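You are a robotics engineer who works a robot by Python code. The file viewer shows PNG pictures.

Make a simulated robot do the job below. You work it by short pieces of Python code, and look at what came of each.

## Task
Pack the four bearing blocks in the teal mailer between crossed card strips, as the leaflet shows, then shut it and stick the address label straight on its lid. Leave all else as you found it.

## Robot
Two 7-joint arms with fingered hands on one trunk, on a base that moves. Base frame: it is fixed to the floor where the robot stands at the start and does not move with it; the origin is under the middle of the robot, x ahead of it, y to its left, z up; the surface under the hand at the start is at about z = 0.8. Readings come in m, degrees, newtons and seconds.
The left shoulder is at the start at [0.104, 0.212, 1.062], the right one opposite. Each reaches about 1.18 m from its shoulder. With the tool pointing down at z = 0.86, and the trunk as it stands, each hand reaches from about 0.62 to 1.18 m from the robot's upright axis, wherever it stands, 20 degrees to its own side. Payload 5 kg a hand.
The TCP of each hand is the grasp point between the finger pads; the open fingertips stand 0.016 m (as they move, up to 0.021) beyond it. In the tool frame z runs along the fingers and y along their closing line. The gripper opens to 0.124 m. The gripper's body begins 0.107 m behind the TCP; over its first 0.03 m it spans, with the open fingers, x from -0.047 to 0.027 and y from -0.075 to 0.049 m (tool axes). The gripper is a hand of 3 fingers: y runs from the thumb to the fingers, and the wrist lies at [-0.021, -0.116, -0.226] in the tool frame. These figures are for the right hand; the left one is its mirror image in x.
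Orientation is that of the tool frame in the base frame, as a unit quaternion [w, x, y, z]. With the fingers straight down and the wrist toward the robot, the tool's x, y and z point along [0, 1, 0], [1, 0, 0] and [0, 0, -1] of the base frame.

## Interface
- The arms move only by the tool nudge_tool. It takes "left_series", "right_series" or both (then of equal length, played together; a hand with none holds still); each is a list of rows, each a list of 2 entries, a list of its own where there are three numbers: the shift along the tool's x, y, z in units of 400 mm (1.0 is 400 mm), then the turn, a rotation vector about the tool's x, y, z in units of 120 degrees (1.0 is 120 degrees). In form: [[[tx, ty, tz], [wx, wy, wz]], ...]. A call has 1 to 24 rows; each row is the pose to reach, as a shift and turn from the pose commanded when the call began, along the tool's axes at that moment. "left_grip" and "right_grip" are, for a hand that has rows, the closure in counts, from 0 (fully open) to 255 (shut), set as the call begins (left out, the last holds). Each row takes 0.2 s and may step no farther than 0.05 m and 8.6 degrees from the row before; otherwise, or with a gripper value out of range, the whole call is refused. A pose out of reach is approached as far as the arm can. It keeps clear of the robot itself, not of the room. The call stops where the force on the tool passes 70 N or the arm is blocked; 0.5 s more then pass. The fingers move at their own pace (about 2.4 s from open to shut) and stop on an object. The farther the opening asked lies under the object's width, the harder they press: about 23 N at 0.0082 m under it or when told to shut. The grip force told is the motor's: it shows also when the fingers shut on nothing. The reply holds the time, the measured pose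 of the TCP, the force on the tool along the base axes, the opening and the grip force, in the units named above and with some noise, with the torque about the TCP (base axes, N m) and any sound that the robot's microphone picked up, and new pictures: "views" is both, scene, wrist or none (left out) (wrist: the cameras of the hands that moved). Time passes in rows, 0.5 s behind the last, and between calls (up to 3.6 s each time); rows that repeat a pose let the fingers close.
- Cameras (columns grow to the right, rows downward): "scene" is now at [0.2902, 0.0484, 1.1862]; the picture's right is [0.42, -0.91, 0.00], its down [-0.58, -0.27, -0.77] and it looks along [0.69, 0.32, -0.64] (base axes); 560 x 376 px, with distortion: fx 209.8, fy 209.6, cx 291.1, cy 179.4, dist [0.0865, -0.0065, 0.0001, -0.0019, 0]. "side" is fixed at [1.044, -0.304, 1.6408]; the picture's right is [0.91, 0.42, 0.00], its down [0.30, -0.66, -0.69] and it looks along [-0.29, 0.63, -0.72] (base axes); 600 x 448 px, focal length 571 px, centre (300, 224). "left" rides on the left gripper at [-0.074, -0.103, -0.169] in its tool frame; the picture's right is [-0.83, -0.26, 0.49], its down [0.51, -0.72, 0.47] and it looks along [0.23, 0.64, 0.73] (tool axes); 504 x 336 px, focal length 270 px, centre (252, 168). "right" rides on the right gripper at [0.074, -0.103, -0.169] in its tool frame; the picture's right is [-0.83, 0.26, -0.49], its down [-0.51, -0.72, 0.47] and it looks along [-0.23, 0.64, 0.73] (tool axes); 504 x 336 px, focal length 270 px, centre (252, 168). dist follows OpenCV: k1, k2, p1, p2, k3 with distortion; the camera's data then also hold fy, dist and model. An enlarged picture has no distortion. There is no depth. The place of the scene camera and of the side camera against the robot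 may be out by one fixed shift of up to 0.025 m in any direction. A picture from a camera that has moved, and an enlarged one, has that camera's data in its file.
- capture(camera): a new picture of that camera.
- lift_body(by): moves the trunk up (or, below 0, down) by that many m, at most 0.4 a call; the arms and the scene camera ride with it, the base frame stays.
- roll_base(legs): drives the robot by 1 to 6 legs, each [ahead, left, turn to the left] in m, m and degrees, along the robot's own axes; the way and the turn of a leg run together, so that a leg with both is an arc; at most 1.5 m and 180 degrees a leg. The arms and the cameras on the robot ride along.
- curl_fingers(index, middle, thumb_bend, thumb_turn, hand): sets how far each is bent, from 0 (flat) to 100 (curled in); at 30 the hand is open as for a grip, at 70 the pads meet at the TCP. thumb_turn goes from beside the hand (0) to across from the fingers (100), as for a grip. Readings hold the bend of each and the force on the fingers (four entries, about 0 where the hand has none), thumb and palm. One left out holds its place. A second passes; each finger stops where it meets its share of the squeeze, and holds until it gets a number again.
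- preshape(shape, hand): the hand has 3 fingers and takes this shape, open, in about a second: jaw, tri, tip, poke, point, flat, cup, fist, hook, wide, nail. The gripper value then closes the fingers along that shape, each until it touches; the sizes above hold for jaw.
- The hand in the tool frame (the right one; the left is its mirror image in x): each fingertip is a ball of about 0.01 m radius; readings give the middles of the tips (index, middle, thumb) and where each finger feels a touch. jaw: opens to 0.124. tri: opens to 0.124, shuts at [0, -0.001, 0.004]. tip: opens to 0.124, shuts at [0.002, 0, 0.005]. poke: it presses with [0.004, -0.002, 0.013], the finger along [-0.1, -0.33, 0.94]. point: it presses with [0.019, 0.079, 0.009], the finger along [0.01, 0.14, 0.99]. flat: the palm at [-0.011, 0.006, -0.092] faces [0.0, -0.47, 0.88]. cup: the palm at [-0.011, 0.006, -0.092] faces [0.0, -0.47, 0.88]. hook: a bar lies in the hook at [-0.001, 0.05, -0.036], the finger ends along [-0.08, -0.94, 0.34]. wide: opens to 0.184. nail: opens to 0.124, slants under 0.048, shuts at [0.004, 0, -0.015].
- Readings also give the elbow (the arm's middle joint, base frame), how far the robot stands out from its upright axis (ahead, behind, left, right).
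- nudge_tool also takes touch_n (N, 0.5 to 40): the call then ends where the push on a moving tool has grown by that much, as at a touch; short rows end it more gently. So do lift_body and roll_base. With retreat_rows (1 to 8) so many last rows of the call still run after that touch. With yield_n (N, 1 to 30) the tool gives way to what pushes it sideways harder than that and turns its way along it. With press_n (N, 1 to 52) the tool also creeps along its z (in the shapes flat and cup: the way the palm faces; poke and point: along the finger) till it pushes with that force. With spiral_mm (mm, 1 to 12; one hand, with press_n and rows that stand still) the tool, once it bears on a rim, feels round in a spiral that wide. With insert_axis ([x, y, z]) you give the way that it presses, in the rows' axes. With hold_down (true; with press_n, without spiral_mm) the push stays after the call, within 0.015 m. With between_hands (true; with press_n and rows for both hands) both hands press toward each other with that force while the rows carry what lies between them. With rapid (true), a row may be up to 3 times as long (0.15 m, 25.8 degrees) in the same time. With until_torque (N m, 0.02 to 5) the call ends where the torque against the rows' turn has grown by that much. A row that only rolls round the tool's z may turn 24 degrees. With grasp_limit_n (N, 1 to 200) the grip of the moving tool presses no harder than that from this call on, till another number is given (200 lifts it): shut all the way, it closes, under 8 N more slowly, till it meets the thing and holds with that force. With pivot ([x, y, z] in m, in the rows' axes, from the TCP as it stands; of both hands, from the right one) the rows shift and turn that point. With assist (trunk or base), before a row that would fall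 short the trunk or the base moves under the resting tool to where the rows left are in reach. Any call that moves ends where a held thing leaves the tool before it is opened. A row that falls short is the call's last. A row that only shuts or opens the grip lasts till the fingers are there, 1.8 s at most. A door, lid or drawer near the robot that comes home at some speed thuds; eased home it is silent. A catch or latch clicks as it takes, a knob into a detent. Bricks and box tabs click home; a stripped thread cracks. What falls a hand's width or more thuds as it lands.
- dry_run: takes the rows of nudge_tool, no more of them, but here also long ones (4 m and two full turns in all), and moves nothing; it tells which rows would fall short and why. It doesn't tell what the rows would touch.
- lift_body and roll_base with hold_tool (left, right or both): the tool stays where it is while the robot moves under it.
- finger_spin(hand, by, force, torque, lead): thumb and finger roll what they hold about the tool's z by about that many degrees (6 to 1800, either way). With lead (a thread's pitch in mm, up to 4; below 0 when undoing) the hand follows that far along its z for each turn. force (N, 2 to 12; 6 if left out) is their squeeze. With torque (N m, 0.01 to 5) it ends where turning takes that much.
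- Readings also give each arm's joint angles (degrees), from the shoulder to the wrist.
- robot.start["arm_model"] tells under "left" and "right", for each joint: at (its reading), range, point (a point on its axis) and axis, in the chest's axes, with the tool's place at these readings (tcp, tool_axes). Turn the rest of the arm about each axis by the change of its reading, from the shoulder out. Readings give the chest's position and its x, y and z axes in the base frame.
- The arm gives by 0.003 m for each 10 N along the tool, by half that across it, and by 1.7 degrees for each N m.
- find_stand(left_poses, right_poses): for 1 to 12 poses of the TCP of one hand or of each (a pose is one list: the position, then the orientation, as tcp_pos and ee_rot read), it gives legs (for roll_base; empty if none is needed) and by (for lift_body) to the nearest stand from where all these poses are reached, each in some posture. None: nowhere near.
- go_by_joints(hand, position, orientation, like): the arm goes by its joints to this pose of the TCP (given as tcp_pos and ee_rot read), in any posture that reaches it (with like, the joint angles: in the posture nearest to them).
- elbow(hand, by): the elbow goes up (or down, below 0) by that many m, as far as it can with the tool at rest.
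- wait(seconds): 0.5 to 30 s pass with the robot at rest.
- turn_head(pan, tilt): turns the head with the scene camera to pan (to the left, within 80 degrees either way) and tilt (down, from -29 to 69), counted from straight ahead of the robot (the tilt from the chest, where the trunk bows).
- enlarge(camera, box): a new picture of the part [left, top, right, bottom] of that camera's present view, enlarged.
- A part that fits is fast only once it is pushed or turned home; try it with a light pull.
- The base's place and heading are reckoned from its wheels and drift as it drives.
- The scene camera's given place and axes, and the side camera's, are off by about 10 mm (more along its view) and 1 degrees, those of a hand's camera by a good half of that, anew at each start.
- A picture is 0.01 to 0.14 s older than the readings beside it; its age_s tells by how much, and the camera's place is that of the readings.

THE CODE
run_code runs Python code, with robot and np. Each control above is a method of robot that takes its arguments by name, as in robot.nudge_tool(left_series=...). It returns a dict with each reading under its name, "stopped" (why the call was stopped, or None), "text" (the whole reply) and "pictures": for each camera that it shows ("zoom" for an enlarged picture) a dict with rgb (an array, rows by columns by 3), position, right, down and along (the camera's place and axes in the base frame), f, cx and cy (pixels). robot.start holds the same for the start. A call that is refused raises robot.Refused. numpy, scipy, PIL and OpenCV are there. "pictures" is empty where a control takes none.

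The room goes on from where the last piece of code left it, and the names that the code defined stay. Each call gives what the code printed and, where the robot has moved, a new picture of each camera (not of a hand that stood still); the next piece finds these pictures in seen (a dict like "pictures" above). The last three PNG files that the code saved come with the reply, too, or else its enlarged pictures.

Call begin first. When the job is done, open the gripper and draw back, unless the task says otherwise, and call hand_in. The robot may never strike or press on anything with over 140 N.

Request:
begin()

```text
The code runs in /workdir/runs/start0.
clock: 0.0
left_tcp_pos: [0.5813, 0.5643, 1.0876]
left_ee_rot: [0.001, 0.707, 0.707, 0.0]
left_force: [-0.5, -0.8, 0.8]
left_wrist_torque: [0.01, -0.03, -0.01]
left_grip_width: 0.1236
left_grasp_force: 0.0
left_shape: jaw
left_bend: [30.0, 30.0, 30.0, 97.0]
left_finger forces: [0.0, 0.0, 0.0, 0.1, 0.0, 0.0]
left_fingertips: [[-0.0088, 0.0714, 0.004], [0.0159, 0.0713, 0.0051], [-0.0005, -0.0719, 0.0018]]
left_joint angles: [49.8, 82.6, 27.9, 111.5, 84.9, -95.3, 18.0]
left_elbow: [0.1446, 0.6876, 1.0241]
right_tcp_pos: [0.6903, -0.0931, 1.0814]
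right_ee_rot: [0.0, 0.707, 0.708, 0.0]
right_force: [-0.4, -1.7, 0.5]
right_wrist_torque: [-0.01, -0.02, 0.02]
right_grip_width: 0.1235
right_grasp_force: 0.0
right_shape: jaw
right_bend: [30.0, 30.0, 30.0, 97.0]
right_finger forces: [0.1, 0.0, 0.0, 0.0, 0.0, 0.1]
right_fingertips: [[0.0089, 0.0718, 0.0044], [-0.0162, 0.0721, 0.0049], [0.0005, -0.0722, 0.0015]]
right_joint angles: [121.5, 35.1, -48.7, 117.5, 63.3, -115.2, 63.6]
right_elbow: [0.5102, -0.4646, 1.0432]
trunk travel left (down, up): [-0.25, 0.313]
robot x, y, heading: [-0.0035, -0.0002, -0.1]
stands out: [0.786, 0.3, 0.766, 0.558]
chest position: [0.0879, 0.0, 1.0744]
chest axes: [[0.7945, 0.0, -0.6072], [0.0, 1.0, 0.0], [0.6072, 0.0, 0.7945]]
head pan, tilt: [24.7, 40.1]
at 0 s; pictures: scene, right, left, side
```

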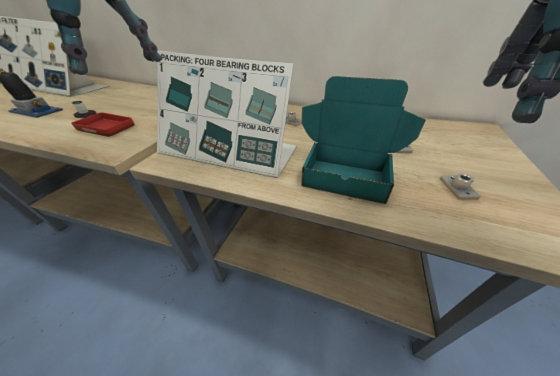

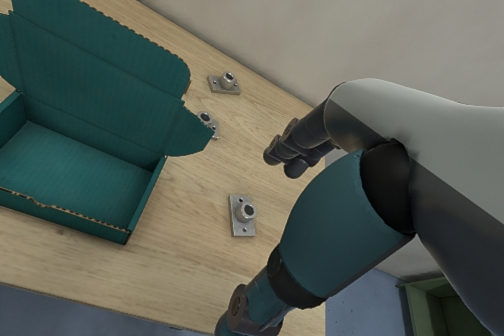

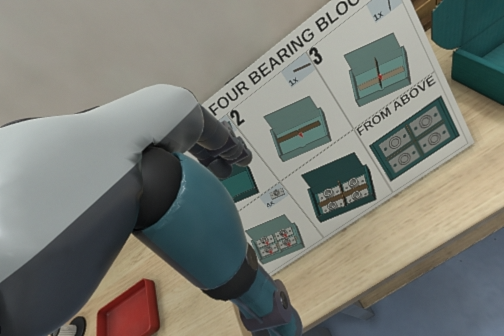

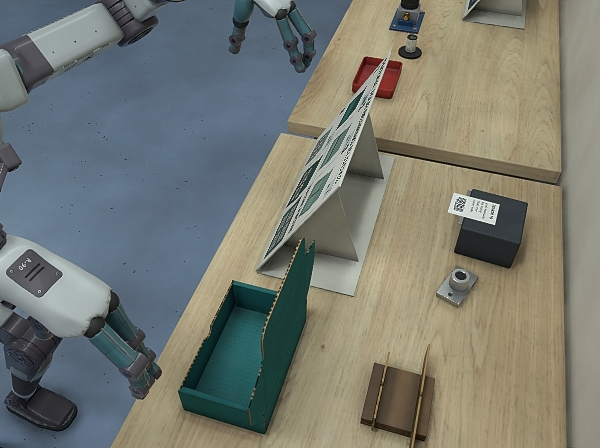

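```python
from PIL import Image
import numpy as np, cv2
def sv(p,name):
    Image.fromarray(np.asarray(p['rgb']).astype(np.uint8)).save(name)
print(robot.start.keys())
for k,p in robot.start['pictures'].items():
    print(k,{a:(b if a!='rgb' else b.shape) for a,b in p.items()})
print(robot.start['arm_model'])
r=robot.enlarge(camera='scene',box=[150,45,300,185]); sv(r['pictures']['zoom'],'a.png')
print(r['text'])
r=robot.enlarge(camera='left',box=[200,0,480,280]); sv(r['pictures']['zoom'],'b.png')
r=robot.enlarge(camera='side',box=[340,170,560,448]); sv(r['pictures']['zoom'],'c.png')
```

```text
dict_keys(['stopped', 'text', 'clock', 'left_tcp_pos', 'left_ee_rot', 'left_force', 'left_wrist_torque', 'left_grip_width', 'left_grasp_force', 'left_shape', 'left_bend', 'left_finger forces', 'left_fingertips', 'left_joint angles', 'left_elbow', 'right_tcp_pos', 'right_ee_rot', 'right_force', 'right_wrist_torque', 'right_grip_width', 'right_grasp_force', 'right_shape', 'right_bend', 'right_finger forces', 'right_fingertips', 'right_joint angles', 'right_elbow', 'trunk travel left (down, up)', 'robot x, y, heading', 'stands out', 'chest position', 'chest axes', 'head pan, tilt', 'pictures', 'arm_model'])
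scene {'position': array([0.2902, 0.0484, 1.1862]), 'right': array([ 0.4186, -0.9082,  0.    ]), 'down': array([-0.5847, -0.2695, -0.7652]), 'along': array([ 0.6949,  0.3203, -0.6438]), 'f': 209.8, 'cx': 291.1, 'cy': 179.4, 'fy': 209.6, 'dist': array([ 0.0865, -0.0065,  0.0001, -0.0019,  0.    ]), 'model': 'radial', 'age_s': 0.036, 'rgb': (376, 560, 3)}
right {'position': array([ 0.5873, -0.0206,  1.2524]), 'right': array([ 0.2609, -0.8304,  0.4923]), 'down': array([-0.7222, -0.5062, -0.4712]), 'along': array([ 0.6405, -0.2327, -0.7318]), 'f': 270.0, 'cx': 252.0, 'cy': 168.0, 'age_s': 0.025, 'rgb': (336, 504, 3)}
left {'position': array([0.4781, 0.4924, 1.2557]), 'right': array([-0.2621, -0.8301, -0.4923]), 'down': array([-0.7218,  0.5072, -0.471 ]), 'along': array([ 0.6406,  0.2318, -0.7321]), 'f': 270.0, 'cx': 252.0, 'cy': 168.0, 'age_s': 0.043, 'rgb': (336, 504, 3)}
side {'position': array([ 1.044 , -0.304 ,  1.6408]), 'right': array([0.9097, 0.4152, 0.    ]), 'down': array([ 0.3007, -0.6587, -0.6897]), 'along': array([-0.2864,  0.6274, -0.7241]), 'f': 571.0, 'cx': 300.0, 'cy': 224.0, 'age_s': 0.077, 'rgb': (448, 600, 3)}
{'left': {'at': [49.77, 82.62, 27.88, 111.48, 84.86, -95.31, 17.97], 'range': [[-66.0, 170.0], [-23.0, 147.0], [-147.0, 147.0], [2.0, 144.0], [-164.0, 164.0], [-115.0, 115.0], [-172.0, 172.0]], 'point': [[0.02, 0.1279, 0.0], [0.02, 0.2117, 0.0], [0.0341, 0.3541, -0.0119], [0.0747, 0.6883, -0.0047], [0.1043, 0.6788, 0.1377], [0.1541, 0.5866, 0.4191], [0.2071, 0.5866, 0.4043]], 'axis': [[0.0, -1.0, 0.0], [0.6459, 0.0, 0.7634], [-0.0981, -0.9917, 0.083], [0.9713, -0.1136, -0.2092], [-0.1659, 0.3072, -0.9371], [-0.083, -0.9512, -0.2971], [-0.9631, -0.0001, 0.2692]], 'slides': [False, False, False, False, False, False, False], 'tcp': [0.383, 0.5653, 0.3102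], 'tool_axes': [[0.0, 1.0, 0.0001], [0.7946, 0.0, 0.6071], [0.6071, 0.0001, -0.7946]]}, 'right': {'at': [121.49, 35.14, -48.68, 117.51, 63.34, -115.17, 63.59], 'range': [[-66.0, 170.0], [-23.0, 147.0], [-147.0, 147.0], [2.0, 144.0], [-164.0, 164.0], [-115.0, 115.0], [-172.0, 172.0]], 'point': [[0.02, -0.128, 0.0], [0.02, -0.2117, 0.0], [0.1201, -0.2943, 0.0613], [0.3544, -0.465, 0.2327], [0.3345, -0.3586, 0.3304], [0.2441, -0.1152, 0.4812], [0.2971, -0.1152, 0.4664]], 'axis': [[0.0, -1.0, 0.0], [0.5224, 0.0, -0.8527], [0.6973, -0.5756, 0.4272], [-0.7164, -0.5399, 0.4419], [-0.301, 0.8106, 0.5024], [0.2411, -0.445, 0.8625], [0.9631, -0.0001, -0.2692]], 'slides': [False, False, False, False, False, False, False], 'tcp': [0.473, -0.0939, 0.3723], 'tool_axes': [[0.0001, 1.0, 0.0002], [0.7946, -0.0002, 0.6071], [0.6071, 0.0001, -0.7946]]}}
2.76 times; it has an f, cx and cy of its own
at 0 s; pictures: a.png, b.png, c.png
```

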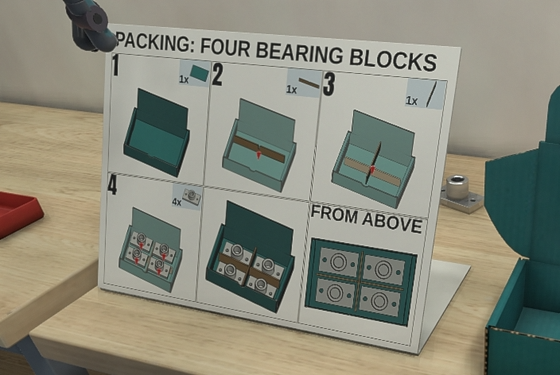

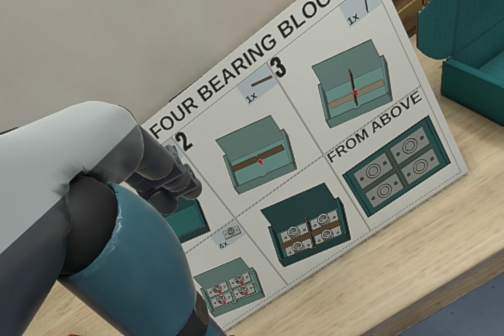

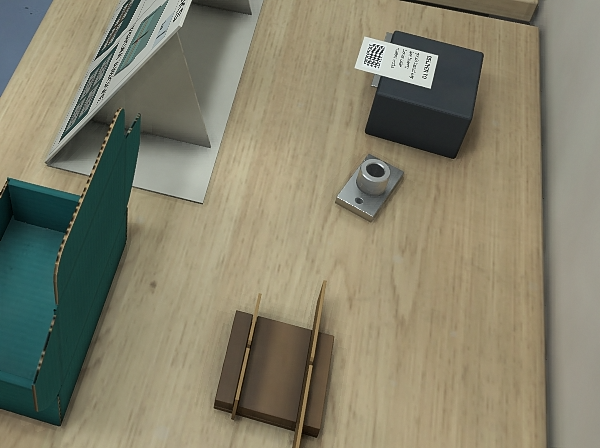

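```python
r=robot.enlarge(camera='left',box=[255,45,355,165]); sv(r['pictures']['zoom'],'a.png')
r=robot.enlarge(camera='left',box=[335,0,435,115]); sv(r['pictures']['zoom'],'b.png')
r=robot.enlarge(camera='left',box=[295,75,475,235]); sv(r['pictures']['zoom'],'c.png')
```

```text
at 0 s; pictures: a.png, b.png, c.png
```

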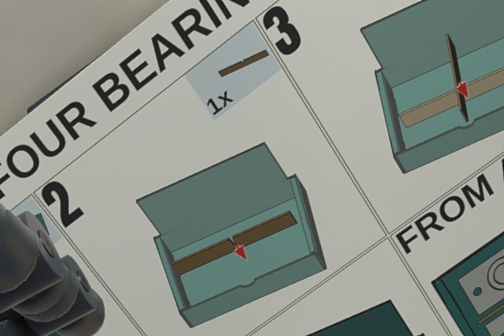

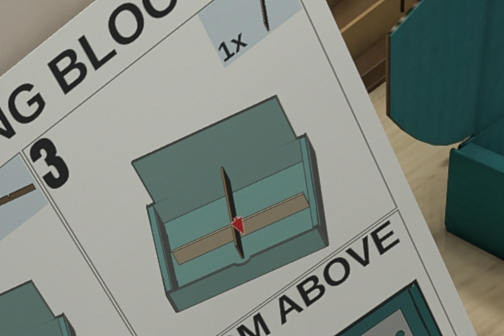

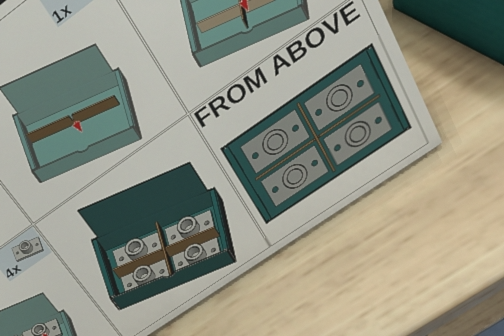

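```python
r=robot.enlarge(camera='side',box=[340,335,460,448]); sv(r['pictures']['zoom'],'a.png')
r=robot.enlarge(camera='side',box=[425,175,545,315]); sv(r['pictures']['zoom'],'b.png')
r=robot.enlarge(camera='side',box=[150,225,350,448]); sv(r['pictures']['zoom'],'c.png')
```

```text
at 0 s; pictures: a.png, b.png, c.png
```

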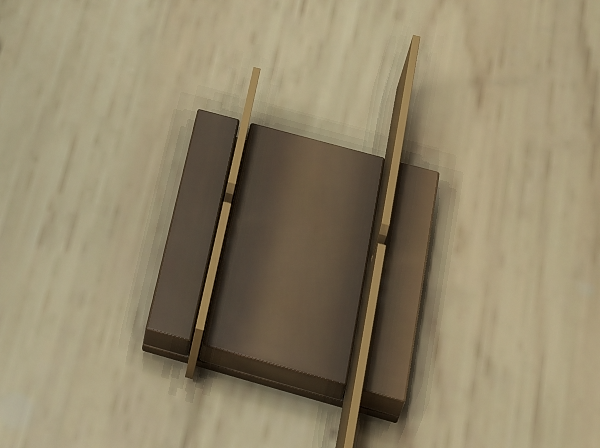

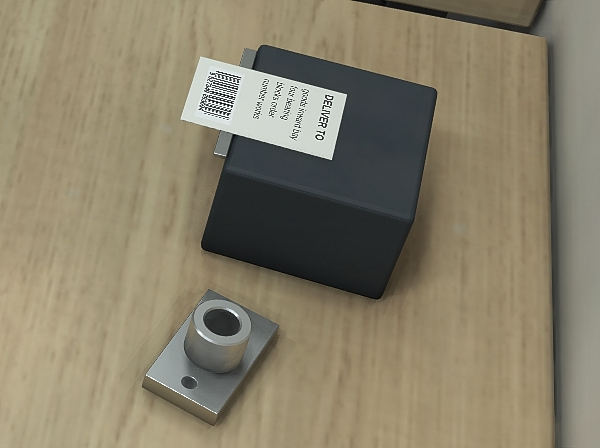

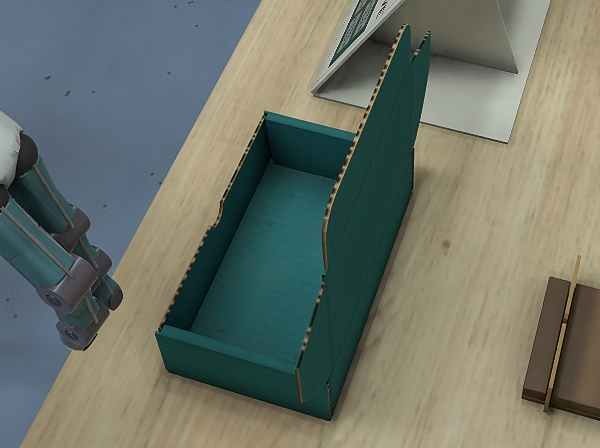

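```python
r=robot.enlarge(camera='scene',box=[280,65,440,215]); sv(r['pictures']['zoom'],'a.png')
r=robot.enlarge(camera='right',box=[0,0,260,260]); sv(r['pictures']['zoom'],'b.png')
r=robot.enlarge(camera='right',box=[170,55,290,250]); sv(r['pictures']['zoom'],'c.png')
```

```text
at 0 s; pictures: a.png, b.png, c.png
```

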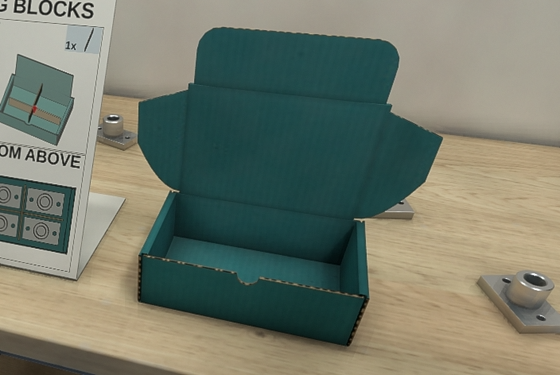

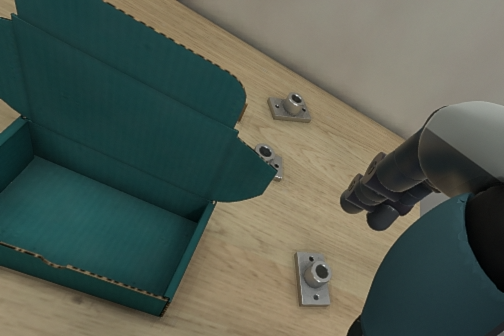

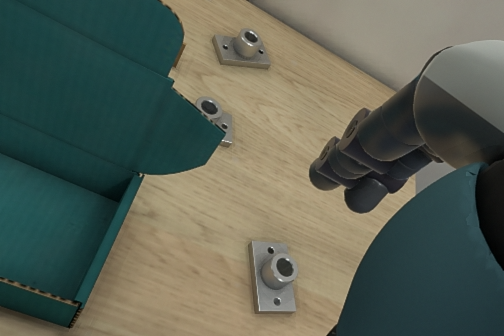

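```python
from scipy.spatial.transform import Rotation as Rot
np.set_printoptions(precision=4,suppress=True,linewidth=150)
def ray(p,u,v):
    x=(u-p['cx'])/p['f']; y=(v-p['cy'])/p.get('fy',p['f'])
    if 'dist' in p and p['dist'] is not None and np.any(p['dist']):
        K=np.array([[p['f'],0,p['cx']],[0,p.get('fy',p['f']),p['cy']],[0,0,1.]])
        x,y=cv2.undistortPoints(np.array([[[u,v]]],float),K,np.array(p['dist'],float))[0,0]
    d=np.array(p['along'])+x*np.array(p['right'])+y*np.array(p['down'])
    return np.array(p['position']),d/np.linalg.norm(d)
def hit(p,u,v,z):
    o,d=ray(p,u,v); return o+d*(z-o[2])/d[2]
def tri(*obs):
    A=np.zeros((3,3));b=np.zeros(3);rs=[]
    for p,u,v in obs:
        o,d=ray(p,u,v);M=np.eye(3)-np.outer(d,d);A+=M;b+=M@o;rs.append((o,M))
    X=np.linalg.solve(A,b)
    return X,np.array([np.linalg.norm(M@(X-o)) for o,M in rs])
def proj(p,X):
    d=np.array(X)-p['position'];z=d@p['along'];x=d@p['right']/z;y=d@p['down']/z
    if 'dist' in p and p['dist'] is not None and np.any(p['dist']):
        k1,k2,p1,p2,k3=p['dist'];r2=x*x+y*y;s=1+k1*r2+k2*r2*r2+k3*r2**3
        x,y=x*s+2*p1*x*y+p2*(r2+2*x*x),y*s+p1*(r2+2*y*y)+2*p2*x*y
    return np.array([p['cx']+p['f']*x,p['cy']+p.get('fy',p['f'])*y])
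S0=robot.start['pictures']
zs=robot.enlarge(camera='side',box=[150,225,350,448])['pictures']['zoom']
zc=robot.enlarge(camera='scene',box=[280,65,440,215])['pictures']['zoom']
zr=robot.enlarge(camera='right',box=[0,0,260,260])['pictures']['zoom']
print('front right top',tri((zs,157,333),(zc,366,298),(zr,165,300)))
print('front right bot',tri((zs,168,372),(zc,350,345),(zr,160,316)))
print('front left top',tri((zs,265,113),(zc,139,255)))
print('back right top',tri((zc,364,222),(zr,214,203)))
print('back left top',tri((zc,174,191),(zr,24,117)))
print('lid right',tri((zc,390,105),(zr,236,127),(zs,324,275)))
print('lid left',tri((zc,189,84),(zr,13,14)))
for n,(u,v) in dict(blk1=(457,287),disp1=(455,253),disp2=(510,268),rack1=(360,423),rack2=(425,441),tabl=(280,133),tabr=(562,185),tabf=(112,446),leaf1=(257,271),leaf2=(354,296)).items():
    print(n,hit(S0['side'],u,v,0.8))
for n,(u,v) in dict(b2=(242,215),b3=(224,85),b4=(206,128),fr=(126,245),edge=(325,300)).items():
    print(n,hit(S0['right'],u,v,0.8))
```

```text
front right top (array([ 0.715 , -0.0107,  0.8644]), array([0.0022, 0.002 , 0.0014]))
front right bot (array([ 0.7154, -0.0132,  0.8046]), array([0.0012, 0.0015, 0.0009]))
front left top (array([0.6883, 0.1993, 0.8656]), array([0.0022, 0.0022]))
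back right top (array([0.8485, 0.0032, 0.8646]), array([0., 0.]))
back left top (array([0.8196, 0.2131, 0.869 ]), array([0.0023, 0.0023]))
lid right (array([0.8468, 0.0167, 0.9954]), array([0.0029, 0.0041, 0.0021]))
lid left (array([0.8243, 0.2085, 0.9929]), array([0.0027, 0.0027]))
blk1 [1.0407 0.3988 0.8   ]
disp1 [1.0172 0.4787 0.8   ]
disp2 [1.1212 0.485  0.8   ]
rack1 [0.969  0.0809 0.8   ]
rack2 [1.067 0.095 0.8  ]
tabl [0.5427 0.6787 0.8   ]
tabr [1.1812 0.7677 0.8   ]
tabf [ 0.6466 -0.1052  0.8   ]
leaf1 [0.6885 0.2795 0.8   ]
leaf2 [0.8756 0.301  0.8   ]
b2 [ 0.8619 -0.1783  0.8   ]
b3 [ 1.1797 -0.0142  0.8   ]
b4 [ 1.0137 -0.0304  0.8   ]
fr [ 0.7164 -0.0163  0.8   ]
edge [ 0.7826 -0.4051  0.8   ]
at 0 s; pictures: 014_zoom.png, 015_zoom.png, 016_zoom.png
```

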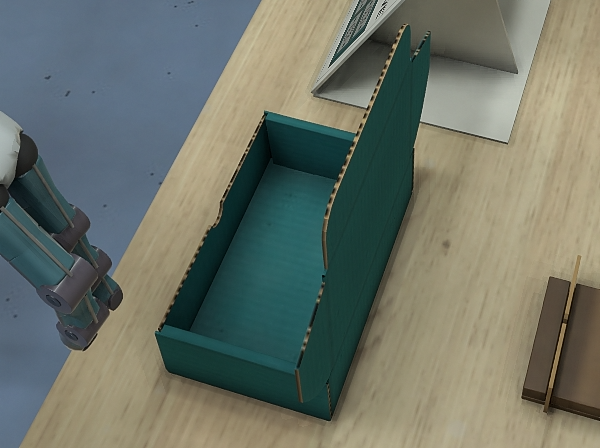

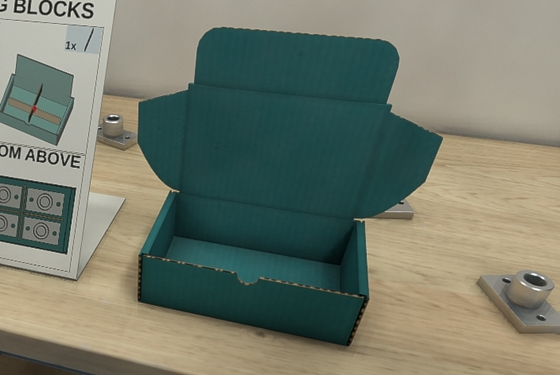

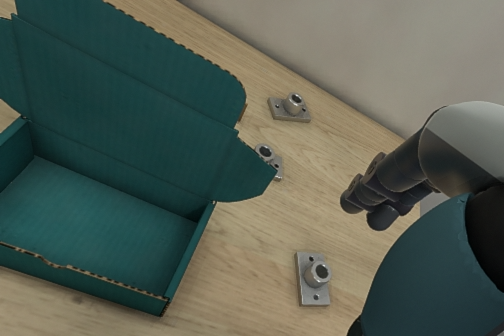

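```python
import time
r=robot.lift_body(by=0.2); print(r['text'])
r=robot.turn_head(pan=5,tilt=45); print(r['text'])
```

```text
clock: 3.1
left_tcp_pos: [0.5814, 0.5655, 1.286]
left_ee_rot: [-0.001, 0.708, 0.707, 0.0]
left_force: [0.1, 0.1, -0.4]
left_wrist_torque: [0.02, -0.04, 0.0]
left_grip_width: 0.1236
left_grasp_force: 0.1
left_shape: jaw
left_bend: [30.0, 30.0, 30.0, 97.0]
left_finger forces: [0.1, 0.1, 0.1, 0.1, 0.1, 0.0]
left_fingertips: [[-0.0088, 0.0714, 0.004], [0.0159, 0.0713, 0.0051], [-0.0005, -0.0719, 0.0018]]
left_joint angles: [44.7, 93.7, 10.7, 107.4, 91.2, -82.2, 18.2]
left_elbow: [0.0884, 0.6894, 1.3024]
right_tcp_pos: [0.6908, -0.0943, 1.2802]
right_ee_rot: [-0.002, 0.707, 0.707, -0.001]
right_force: [0.1, 0.1, 0.3]
right_wrist_torque: [-0.01, -0.01, -0.04]
right_grip_width: 0.1235
right_grasp_force: 0.1
right_shape: jaw
right_bend: [30.0, 30.0, 30.0, 97.0]
right_finger forces: [0.1, 0.0, 0.1, 0.0, 0.1, 0.0]
right_fingertips: [[0.0089, 0.0718, 0.0044], [-0.0162, 0.0721, 0.0049], [0.0005, -0.0722, 0.0015]]
right_joint angles: [108.0, 32.4, -46.5, 112.2, 59.0, -115.2, 58.2]
right_elbow: [0.4856, -0.4449, 1.2261]
trunk travel left (down, up): [-0.45, 0.113]
robot x, y, heading: [-0.0035, -0.0001, -0.1]
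stands out: [0.787, 0.26, 0.764, 0.538]
chest position: [0.0497, 0.0007, 1.2665]
chest axes: [[0.9011, 0.0001, -0.4336], [-0.0001, 1.0, 0.0], [0.4336, 0.0001, 0.9011]]
head pan, tilt: [24.7, 40.1]
clock: 4.4
left_tcp_pos: [0.5824, 0.5646, 1.288]
left_ee_rot: [-0.001, 0.708, 0.707, 0.0]
left_force: [-0.3, 0.2, 0.1]
left_wrist_torque: [0.01, 0.01, -0.02]
left_grip_width: 0.1236
left_grasp_force: 0.0
left_shape: jaw
left_bend: [30.0, 30.0, 30.0, 97.0]
left_finger forces: [0.0, 0.0, 0.0, 0.0, 0.1, 0.0]
left_fingertips: [[-0.0088, 0.0714, 0.004], [0.0159, 0.0713, 0.0051], [-0.0005, -0.0719, 0.0018]]
left_joint angles: [44.8, 93.6, 10.8, 107.3, 91.1, -82.2, 18.1]
left_elbow: [0.0884, 0.6894, 1.3024]
right_tcp_pos: [0.6896, -0.0941, 1.2826]
right_ee_rot: [-0.001, 0.707, 0.707, 0.0]
right_force: [0.0, 0.7, -0.2]
right_wrist_torque: [-0.01, -0.04, -0.01]
right_grip_width: 0.1235
right_grasp_force: 0.1
right_shape: jaw
right_bend: [30.0, 30.0, 30.0, 97.0]
right_finger forces: [0.0, 0.0, 0.0, 0.0, 0.1, 0.1]
right_fingertips: [[0.0089, 0.0718, 0.0044], [-0.0162, 0.0721, 0.0049], [0.0005, -0.0722, 0.0015]]
right_joint angles: [108.1, 32.4, -46.5, 112.1, 59.1, -115.2, 58.2]
right_elbow: [0.4856, -0.4449, 1.2261]
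trunk travel left (down, up): [-0.45, 0.113]
robot x, y, heading: [-0.0035, -0.0002, -0.1]
stands out: [0.786, 0.26, 0.764, 0.538]
chest position: [0.0495, -0.0009, 1.2653]
chest axes: [[0.9012, 0.0, -0.4333], [0.0, 1.0, 0.0], [0.4333, 0.0, 0.9012]]
head pan, tilt: [5.1, 44.9]
at 4 s; pictures: scene, right, left, side
```

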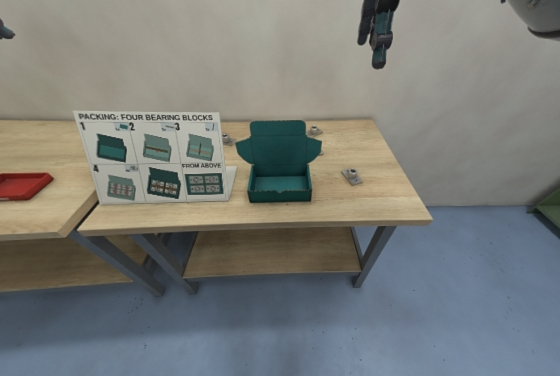

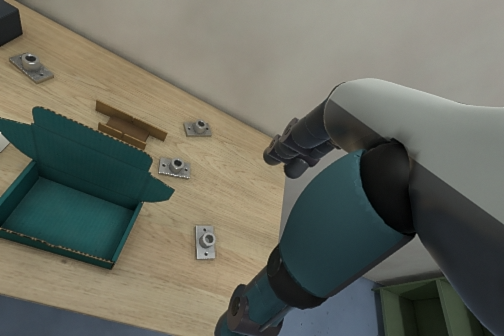

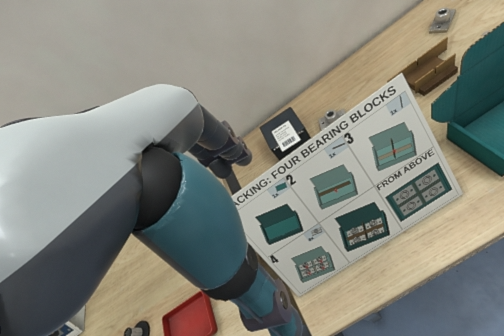

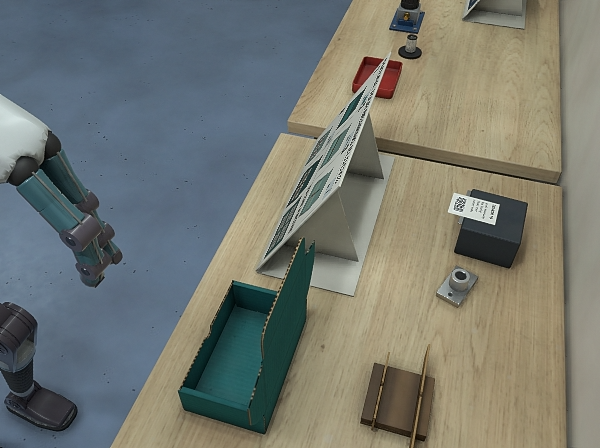

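```python
def zoom(cam,box,name=None):
    p=robot.enlarge(camera=cam,box=[int(round(b)) for b in box])['pictures']['zoom']
    if name: sv(p,name)
    return p
z1=zoom('right',[85,90,180,160],'a.png')
z2=zoom('left',[390,30,470,105],'b.png')
z3=zoom('left',[250,95,350,170],'c.png')
```

```text
at 4 s; pictures: a.png, b.png, c.png
```

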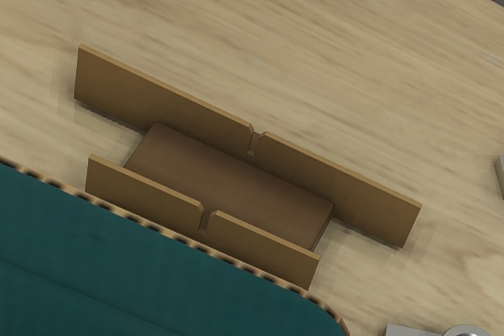

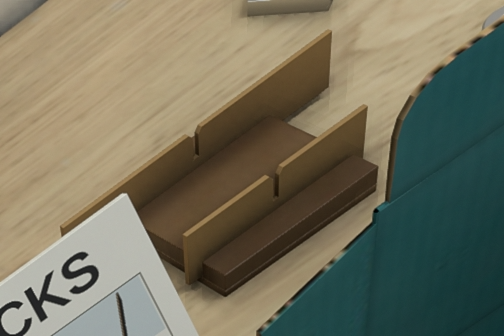

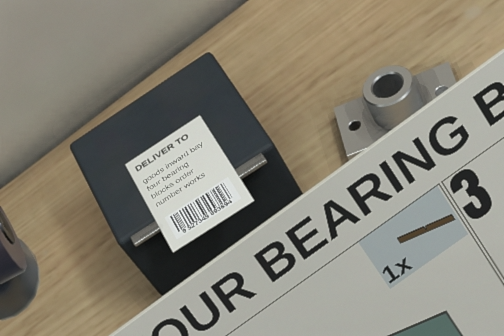

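```python
AM=robot.start['arm_model']
def q2R(q): return Rot.from_quat([q[1],q[2],q[3],q[0]]).as_matrix()
def R2q(R):
    q=Rot.from_matrix(R).as_quat(); return [float(q[3]),float(q[0]),float(q[1]),float(q[2])]
def rv(v): return Rot.from_rotvec(v).as_matrix()
def rax(ax,deg): ax=np.array(ax,float); return rv(ax/np.linalg.norm(ax)*np.radians(deg))
ST={'r':r}
def chest(r=None):
    r=r or ST['r']; return np.array(r['chest position']),np.array(r['chest axes']).T
def fk(h,q,ch=None):
    m=AM[h]; cp,cR=ch or chest()
    R=np.eye(3);t=np.zeros(3);pts=[];axs=[]
    for i in range(7):
        p=np.array(m['point'][i]);a=np.array(m['axis'][i]);a=a/np.linalg.norm(a)
        pts.append(cp+cR@(R@p+t));axs.append(cR@R@a)
        Ri=rv(a*np.radians(q[i]-m['at'][i]))
        t=t+R@(p-Ri@p);R=R@Ri
    T=np.array(m['tool_axes']).T
    U,_,Vt=np.linalg.svd(T);T=U@Vt
    return cp+cR@(R@np.array(m['tcp'])+t),cR@R@T,np.array(pts),np.array(axs)
for h in('left','right'):
    P,R,pts,axs=fk(h,r[h+'_joint angles']);print(P,r[h+'_tcp_pos'],R2q(R));print(pts)
from scipy.optimize import least_squares
def ik(h,P,R,q0,ch=None,w=0.002,elb=None):
    rg=np.array(AM[h]['range'],float);q0=np.clip(q0,rg[:,0]+1.1,rg[:,1]-1.1)
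    def f(q):
        p,Rr,pts,_=fk(h,q,ch)
        e=[(p-P)*100,Rot.from_matrix(Rr@R.T).as_rotvec()*20,(q-q0)*w]
        if elb is not None:e.append([(pts[3][2]-elb)*1.0])
        return np.concatenate(e)
    s=least_squares(f,q0,bounds=(rg[:,0]+1,rg[:,1]-1),x_scale=30,max_nfev=60)
    p,Rr,pts,_=fk(h,s.x,ch)
    return s.x,np.linalg.norm(p-P),np.degrees(np.linalg.norm(Rot.from_matrix(Rr@R.T).as_rotvec())),pts
za=zoom('side',[340,335,460,448])
print('long L',tri((z1,80,44),(z2,62,227),(za,416,36)))
print('long slot',tri((z1,257,129),(z2,196,130),(za,383,238)))
print('long R',tri((z1,421,206),(z2,331,31)), tri((z1,403,248),(z2,329,87)))
print('short L',tri((z1,90,155),(z2,184,235),(za,257,68)))
print('short slot',tri((z1,208,206),(z2,274,173),(za,230,192)))
print('short R',tri((z1,320,256),(z2,366,105),(za,199,330)))
print('short Lbot',tri((z2,187,284),(z1,85,205)))
```

```text
[0.5814 0.565  1.2871] [0.5824, 0.5646, 1.288] [-0.00031535697082528305, 0.7069844532483045, 0.7072288096694824, 0.0005423916150202176]
[[0.0675 0.127  1.2566]
 [0.0675 0.2108 1.2566]
 [0.0646 0.3541 1.2652]
 [0.0888 0.6878 1.3029]
 [0.2152 0.6784 1.375 ]
 [0.4655 0.586  1.5126]
 [0.4987 0.586  1.4687]]
[ 0.6901 -0.0955  1.2817] [0.6896, -0.0941, 1.2826] [-0.0010770326283880871, 0.7069864756398464, 0.7072255073453538, -0.0010222637493155387]
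[[ 0.0675 -0.1289  1.2566]
 [ 0.0675 -0.2126  1.2566]
 [ 0.1877 -0.2895  1.2406]
 [ 0.485  -0.4469  1.2261]
 [ 0.5371 -0.3478  1.3194]
 [ 0.575  -0.1169  1.5076]
 [ 0.608  -0.1169  1.4635]]
long L (array([1.0317, 0.2316, 0.8455]), array([0.0081, 0.0052, 0.004 ]))
long slot (array([1.0436, 0.1403, 0.8446]), array([0.0079, 0.0058, 0.0029]))
long R (array([1.0637, 0.0477, 0.8363]), array([0.0069, 0.0069])) (array([1.0641, 0.047 , 0.7928]), array([0.0066, 0.0066]))
short L (array([0.9776, 0.1908, 0.8442]), array([0.0072, 0.0048, 0.0034]))
short slot (array([0.985 , 0.1339, 0.8438]), array([0.0083, 0.0062, 0.003 ]))
short R (array([0.9926, 0.076 , 0.8442]), array([0.0082, 0.0062, 0.0029]))
short Lbot (array([0.9838, 0.1908, 0.795 ]), array([0.0048, 0.0048]))
at 4 s; pictures: 023_zoom.png
```

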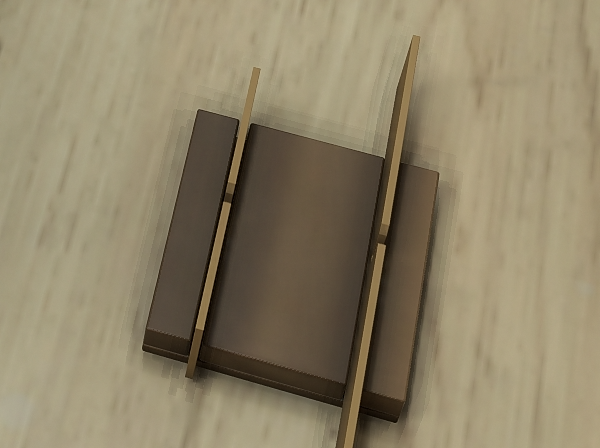

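```python
def Rdown(yaw):
    # tool y points along heading yaw (deg), z down
    y=np.array([np.cos(np.radians(yaw)),np.sin(np.radians(yaw)),0]);z=np.array([0,0,-1.])
    return np.column_stack([np.cross(y,z),y,z])
def chest_at(bx,by,hd,lift):
    Rz=rax([0,0,1],hd)
    x=np.interp(lift,[0,0.2,0.313],[0.088,0.05,0.02]);z=np.interp(lift,[0,0.2,0.313],[1.074,1.266,1.375]);p=np.interp(lift,[0,0.2,0.313],[37.4,25.7,19])
    return np.array([bx,by,0])+Rz@np.array([x,0,z]),Rz@rax([0,1,0],p)
rng=np.random.default_rng(0)
def ik_all(h,P,R,ch,n=12):
    rg=np.array(AM[h]['range'],float);out=[]
    for i in range(n):
        q0=rg[:,0]+rng.random(7)*(rg[:,1]-rg[:,0]); q0[:4]=[60,50,0,80]+rng.normal(size=4)*25
        q,e,a,pts=ik(h,np.array(P),R,q0,ch,w=0.0005)
        if e<0.002 and a<1: out.append((q,pts))
    return out
ch=chest_at(0.2,0.03,7.5,0.25)
for nm,h,P,yaw in [('A','right',(1.043,0.14,0.835),187.5),('B','right',(0.768,0.1,0.84),7.5),('C','left',(0.985,0.134,0.835),187.5),('D','right',(0.768,0.1,0.84),97.5)]:
    o=ik_all(h,P,Rdown(yaw),ch,8)
    print(nm,len(o))
    for q,pts in o: print('  ',q.round(0),'elbow',pts[3].round(2),'wrist',pts[5].round(2))
```

```text
A 0
B 8
   [  24.   -6.  -22.  123.  163.   91. -165.] elbow [ 0.32 -0.11  0.83] wrist [0.66 0.06 1.07]
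   [ 79.  36. -87. 123.  21. -88.  87.] elbow [ 0.65 -0.38  1.08] wrist [0.66 0.06 1.07]
   [ 63.  33. -70. 123.  15. -92.  73.] elbow [ 0.59 -0.37  1.  ] wrist [0.66 0.06 1.07]
   [ 22. -12. -18. 123. -20. -88.   8.] elbow [ 0.29 -0.06  0.84] wrist [0.66 0.06 1.07]
   [ 51.  28. -56. 123.   8. -95.  61.] elbow [ 0.53 -0.34  0.93] wrist [0.66 0.06 1.07]
   [ 36.  14. -38. 123.  -4. -95.  39.] elbow [ 0.43 -0.25  0.86] wrist [0.66 0.06 1.07]
   [ 38.  17. -40. 123.  -2. -96.  43.] elbow [ 0.44 -0.27  0.86] wrist [0.66 0.06 1.07]
   [ 32.   9. -33. 123.  -8. -95.  32.] elbow [ 0.39 -0.21  0.84] wrist [0.66 0.06 1.07]
C 3
   [  92.   -5.  -63.   22. -108.  114.   27.] elbow [0.68 0.23 1.15] wrist [1.1  0.13 1.06]
   [  92.   -5.  -63.   22. -108.  114.   27.] elbow [0.68 0.23 1.15] wrist [1.1  0.13 1.06]
   [ 96.  -4. -87.  22. -84. 109.  28.] elbow [0.69 0.24 1.17] wrist [1.1  0.13 1.06]
D 5
   [  72.   40.  -69.  108. -102.   60.  147.] elbow [ 0.62 -0.41  1.06] wrist [ 0.8  -0.01  1.07]
   [  55.   31.  -45.  108. -111.   77.  142.] elbow [ 0.56 -0.36  0.96] wrist [ 0.8  -0.01  1.07]
   [  56.   32.  -46.  108. -111.   77.  142.] elbow [ 0.56 -0.37  0.97] wrist [ 0.8  -0.01  1.07]
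   [  43.   15.  -24.  108. -125.   97.  132.] elbow [ 0.48 -0.25  0.88] wrist [ 0.8  -0.01  1.07]
   [  56.   32.  -47.  108. -110.   76.  142.] elbow [ 0.56 -0.37  0.97] wrist [ 0.8  -0.01  1.07]
at 4 s; pictures: none, as the robot has not moved
```

```python
LOG=[]
def upd(r):
    ST['r']=r; return r
def show(r,hs=('left','right')):
    print('stopped:',r['stopped'],'t',r['clock'])
    for h in hs:
        print(h,'pos',r[h+'_tcp_pos'],'F',r[h+'_force'],'T',r[h+'_wrist_torque'],'w',r[h+'_grip_width'],'gf',r[h+'_grasp_force'],'ff',r[h+'_finger forces'],'q',np.round(r[h+'_joint angles']).tolist(),'elb',r[h+'_elbow'])
    for l in r['text'].split('\n'):
        k=l.split(':')[0]
        if k not in r or 'sound' in k or 'touch' in k: print('  |',l)
r=upd(robot.lift_body(by=0.06))
r=upd(robot.roll_base(legs=[[0.18,0.012,7.6]])); print(r['text'])
```

```text
clock: 7.8
left_tcp_pos: [0.6734, 0.6646, 1.347]
left_ee_rot: [-0.001, 0.657, 0.753, 0.001]
left_force: [0.3, 0.3, 0.5]
left_wrist_torque: [-0.01, 0.03, 0.01]
left_grip_width: 0.1235
left_grasp_force: 0.0
left_shape: jaw
left_bend: [30.0, 30.0, 30.0, 97.0]
left_finger forces: [0.0, 0.0, 0.1, 0.1, 0.1, 0.0]
left_fingertips: [[-0.0088, 0.0714, 0.004], [0.0159, 0.0713, 0.0051], [-0.0005, -0.0719, 0.0018]]
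left_joint angles: [30.8, 100.8, 10.2, 105.3, 95.7, -73.2, 17.5]
left_elbow: [0.1418, 0.7098, 1.4198]
right_tcp_pos: [0.8724, 0.0272, 1.3433]
right_ee_rot: [-0.001, 0.657, 0.754, -0.001]
right_force: [0.1, 0.0, 0.0]
right_wrist_torque: [0.0, 0.05, 0.0]
right_grip_width: 0.1235
right_grasp_force: 0.0
right_shape: jaw
right_bend: [30.0, 30.0, 30.0, 97.0]
right_finger forces: [0.0, 0.0, 0.1, 0.0, 0.0, 0.0]
right_fingertips: [[0.0089, 0.0718, 0.0044], [-0.0162, 0.0721, 0.0049], [0.0005, -0.0722, 0.0015]]
right_joint angles: [98.8, 30.3, -44.4, 109.2, 55.4, -115.3, 54.7]
right_elbow: [0.6974, -0.3362, 1.2754]
trunk travel left (down, up): [-0.507, 0.056]
robot x, y, heading: [0.1734, 0.0238, 7.9]
stands out: [0.787, 0.26, 0.761, 0.523]
chest position: [0.2019, 0.0295, 1.3272]
chest axes: [[0.9397, 0.1302, -0.3164], [-0.1373, 0.9905, -0.0001], [0.3134, 0.0436, 0.9486]]
head pan, tilt: [5.1, 44.9]
at 8 s; pictures: scene, right, left, side
```

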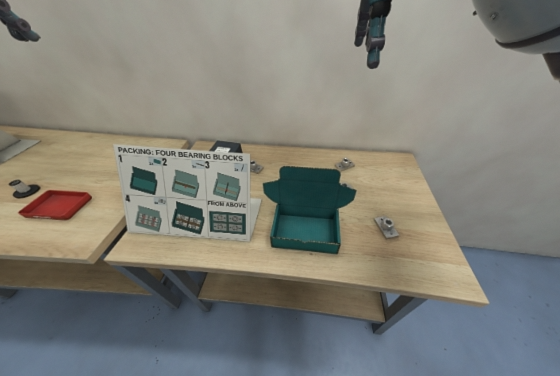

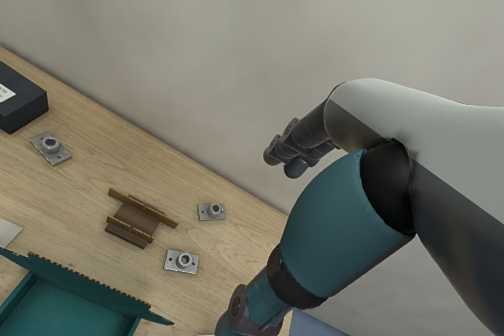

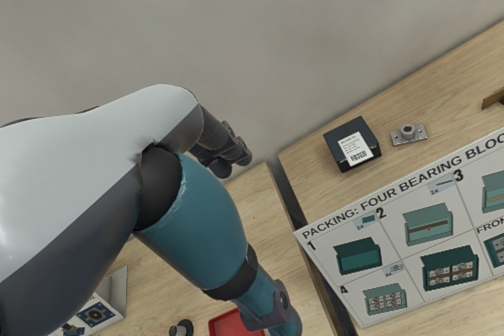

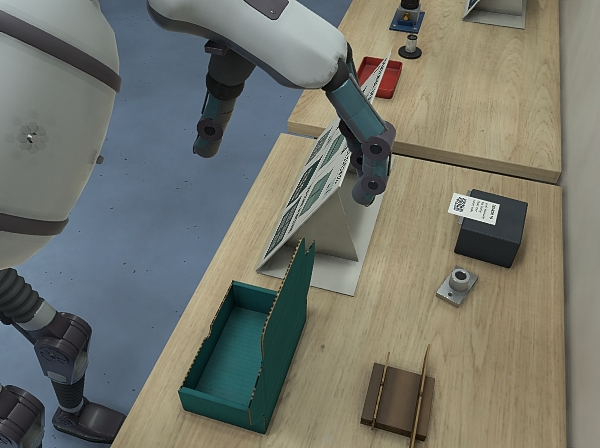

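```python
from scipy.spatial.transform import Slerp
TH=7.5
RT=rax([0,0,1],TH)
def W(p): return RT@np.array(p,float)
def Tt(p): return RT.T@np.array(p,float)
def meas(h,r=None):
    r=r or ST['r']; return np.array(r[h+'_tcp_pos']),q2R(r[h+'_ee_rot'])
CMD={}
def sync(h=None,n=1):
    for hh in ([h] if h else ['left','right']): CMD[hh]=meas(hh)
def angd(A,B): return np.degrees(np.linalg.norm(Rot.from_matrix(A.T@B).as_rotvec()))
def row(h,P,R):
    P0,R0=CMD[h]
    return [(R0.T@(P-P0)/0.4).tolist(),(np.degrees(Rot.from_matrix(R0.T@R).as_rotvec())/120).tolist()]
def interp(P0,R0,P1,R1,n):
    w=Rot.from_matrix(R0.T@R1).as_rotvec()
    return [(P0+(P1-P0)*i/n,R0@rv(w*i/n)) for i in range(1,n+1)]
def play(paths,grips=None,**kw):
    # paths: {hand:[(P,R),...]} in base frame
    n=max(len(v) for v in paths.values());r=None
    for s in range(0,n,20 if n>24 else 24):
        e=min(n,s+(20 if n>24 else 24));a=dict(kw)
        for h,v in paths.items():
            a[h+'_series']=[row(h,*v[min(i,len(v)-1)]) for i in range(s,e)]
            if grips and grips.get(h) is not None and s==0:a[h+'_grip']=int(round(grips[h]))
        r=upd(robot.nudge_tool(**a))
        for h,v in paths.items():
            CMD[h]=v[min(e,len(v))-1]
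        if r['stopped'] or any(k in kw for k in('press_n','yield_n')):
            for h in paths: sync(h)
        if r['stopped']:
            print('STOP',r['stopped']);break
        bad=False
        for h in paths:
            P,R=meas(h)
            if np.linalg.norm(P-CMD[h][0])>0.008 or angd(R,CMD[h][1])>3:
                print('OFF',h,Tt(P-CMD[h][0]),angd(R,CMD[h][1]));bad=True
                for l in r['text'].split('\n'):
                    if l.split(':')[0] not in r: print('  |',l)
                sync(h)
        if bad:break
    return r
def seg(h,P=None,R=None,step=0.03,dstep=6,start=None):
    P0,R0=start or CMD[h]
    P=P0 if P is None else W(P);R=R0 if R is None else RT@R
    n=max(1,int(np.ceil(max(np.linalg.norm(P-P0)/step,angd(R0,R)/dstep)-1e-6)))
    return interp(P0,R0,P,R,n)
def go(h,P=None,R=None,grip=None,step=0.03,dstep=6,hold=0,**kw):
    # P,R in the table frame
    s=seg(h,P,R,step,dstep);s+= [s[-1]]*hold
    return play({h:s},{h:grip},**kw)
def cur(h): return Tt(CMD[h][0]),RT.T@CMD[h][1]
def mT(h): P,R=meas(h);return Tt(P),RT.T@R
def dry(h,P,R,step=0.06,dstep=12):
    s=seg(h,P,R,step,dstep)
    d=robot.dry_run(**{h+'_series':[row(h,*x) for x in s]});return d['text']
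VIEWS=[]
def snap(cam,name=None):
    c=robot.capture(camera=cam);p=c['pictures'][cam];p['cam']=cam
    if cam in('left','right'):p['tool']=meas(cam)
    if name:sv(p,name)
    return p,c
r=upd(robot.wait(seconds=0.5));sync()
r=robot.elbow(hand='right',by=0.12);upd(r);show(r,['right'])
print(dry('right',(0.85,-0.12,1.2),Rdown(0)))
r=go('right',(0.85,-0.12,1.2),Rdown(0));show(r,['right'])
p,c=snap('right');print(c.keys(),c['text'],{k:v for k,v in p.items() if k!='rgb'})
```

```text
stopped: None t 9.8
right pos [0.8707, 0.0269, 1.3421] F [0.1, -0.6, 0.2] T [0.01, -0.02, -0.03] w 0.1236 gf 0.1 ff [0.1, 0.1, 0.0, 0.0, 0.0, 0.0] q [117.0, 40.0, -69.0, 109.0, 70.0, -98.0, 64.0] elb [0.6638, -0.4083, 1.3916]
every row is in reach
right fingertips at the last pose, as now bent (base frame): [[0.927, 0.01, 1.196], [0.931, -0.015, 1.195], [0.786, -0.018, 1.198]]
stopped: None t 11.3
right pos [0.8571, -0.0096, 1.2003] F [0.8, -0.4, -0.5] T [0.02, 0.0, 0.02] w 0.1236 gf 0.1 ff [0.0, 0.0, 0.0, 0.0, 0.0, 0.0] q [106.0, 48.0, -74.0, 120.0, 61.0, -91.0, 68.0] elb [0.6382, -0.461, 1.3192]
dict_keys(['stopped', 'text', 'taken', 'pictures']) taken {'position': array([0.7458, 0.0499, 1.3696]), 'right': array([ 0.3659, -0.7892,  0.4933]), 'down': array([-0.6485, -0.5963, -0.473 ]), 'along': array([ 0.6674, -0.1469, -0.7301]), 'f': 270.0, 'cx': 252.0, 'cy': 168.0, 'age_s': 0.023, 'cam': 'right', 'tool': (array([ 0.8571, -0.0096,  1.2003]), array([[-0.1298,  0.9915,  0.0013],
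       [ 0.9915,  0.1298,  0.0015],
       [ 0.0013,  0.0015, -1.    ]]))}
at 11 s; pictures: scene, right, side
```

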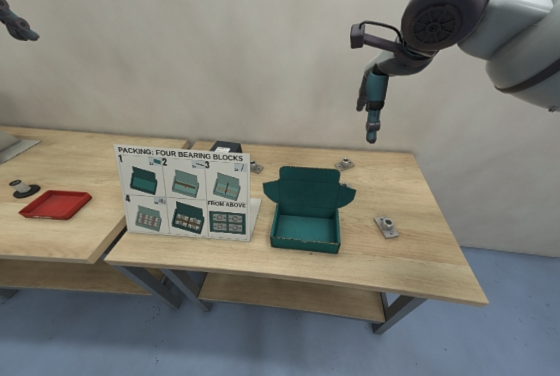

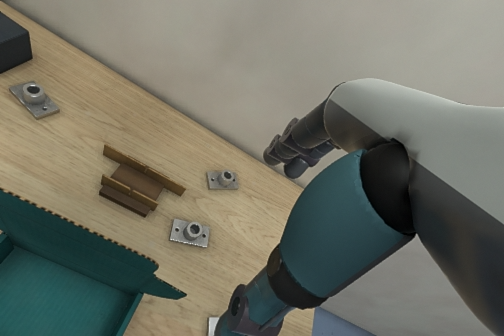

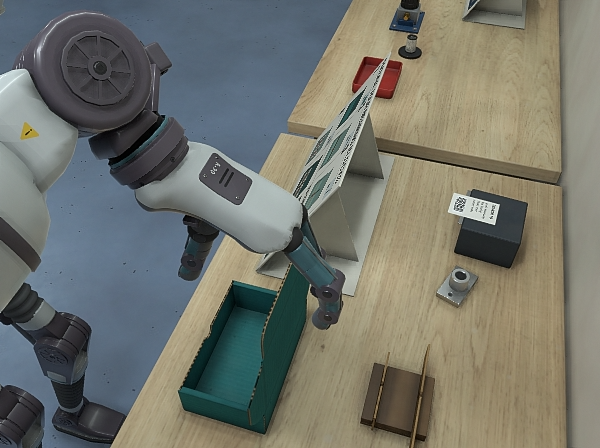

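```python
SZ={'left':(504,336),'right':(504,336),'side':(600,448),'scene':(560,376)}
def hires(cam,n=3):
    w,h=SZ[cam];tiles=[]
    base=robot.capture(camera=cam)['pictures'][cam]
    f=base['f']*n;out=np.zeros((h*n,w*n,3),np.uint8);cx=base['cx']*n;cy=base['cy']*n
    uu,vv=np.meshgrid(np.arange(w*n)+0.5,np.arange(h*n)+0.5)
    for i in range(n):
        for j in range(n):
            z=robot.enlarge(camera=cam,box=[int(w*i/n),int(h*j/n),int(np.ceil(w*(i+1)/n)),int(np.ceil(h*(j+1)/n))])['pictures']['zoom']
            tiles.append(z)
    return base,tiles
b,t=hires('right',2)
for z in t: print({k:v for k,v in z.items() if k!='rgb'},z['rgb'].shape)
print({k:v for k,v in b.items() if k!='rgb'})
z=robot.enlarge(camera='side',box=[150,200,400,400])['pictures']['zoom'];print({k:v for k,v in z.items() if k!='rgb'})
z=robot.enlarge(camera='scene',box=[250,150,400,280])['pictures']['zoom'];print({k:v for k,v in z.items() if k!='rgb'})
```

```text
{'position': array([0.7458, 0.0499, 1.3696]), 'right': array([ 0.3659, -0.7892,  0.4933]), 'down': array([-0.6485, -0.5963, -0.473 ]), 'along': array([ 0.6674, -0.1469, -0.7301]), 'f': 540.0, 'cx': 504.0, 'cy': 336.0, 'age_s': 0.023} (336, 504, 3)
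{'position': array([0.7458, 0.0499, 1.3696]), 'right': array([ 0.3659, -0.7892,  0.4933]), 'down': array([-0.6485, -0.5963, -0.473 ]), 'along': array([ 0.6674, -0.1469, -0.7301]), 'f': 540.0, 'cx': 504.0, 'cy': 0.0, 'age_s': 0.023} (336, 504, 3)
{'position': array([0.7458, 0.0499, 1.3696]), 'right': array([ 0.3659, -0.7892,  0.4933]), 'down': array([-0.6485, -0.5963, -0.473 ]), 'along': array([ 0.6674, -0.1469, -0.7301]), 'f': 540.0, 'cx': 0.0, 'cy': 336.0, 'age_s': 0.023} (336, 504, 3)
{'position': array([0.7458, 0.0499, 1.3696]), 'right': array([ 0.3659, -0.7892,  0.4933]), 'down': array([-0.6485, -0.5963, -0.473 ]), 'along': array([ 0.6674, -0.1469, -0.7301]), 'f': 540.0, 'cx': 0.0, 'cy': 0.0, 'age_s': 0.023} (336, 504, 3)
{'position': array([0.7458, 0.0499, 1.3696]), 'right': array([ 0.3659, -0.7892,  0.4933]), 'down': array([-0.6485, -0.5963, -0.473 ]), 'along': array([ 0.6674, -0.1469, -0.7301]), 'f': 270.0, 'cx': 252.0, 'cy': 168.0, 'age_s': 0.023}
{'position': array([ 1.044 , -0.304 ,  1.6408]), 'right': array([0.9097, 0.4152, 0.    ]), 'down': array([ 0.3007, -0.6587, -0.6897]), 'along': array([-0.2864,  0.6274, -0.7241]), 'f': 1278.9, 'cx': 356.0, 'cy': 53.8, 'age_s': 0.108}
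{'position': array([0.3743, 0.0619, 1.4573]), 'right': array([ 0.2244, -0.9745, -0.0003]), 'down': array([-0.6884, -0.1583, -0.7079]), 'along': array([ 0.6898,  0.159 , -0.7064]), 'f': 615.4, 'cx': 183.3, 'cy': 86.0, 'age_s': 0.033}
at 11 s; pictures: 037_zoom.png, 038_zoom.png, 039_zoom.png
```

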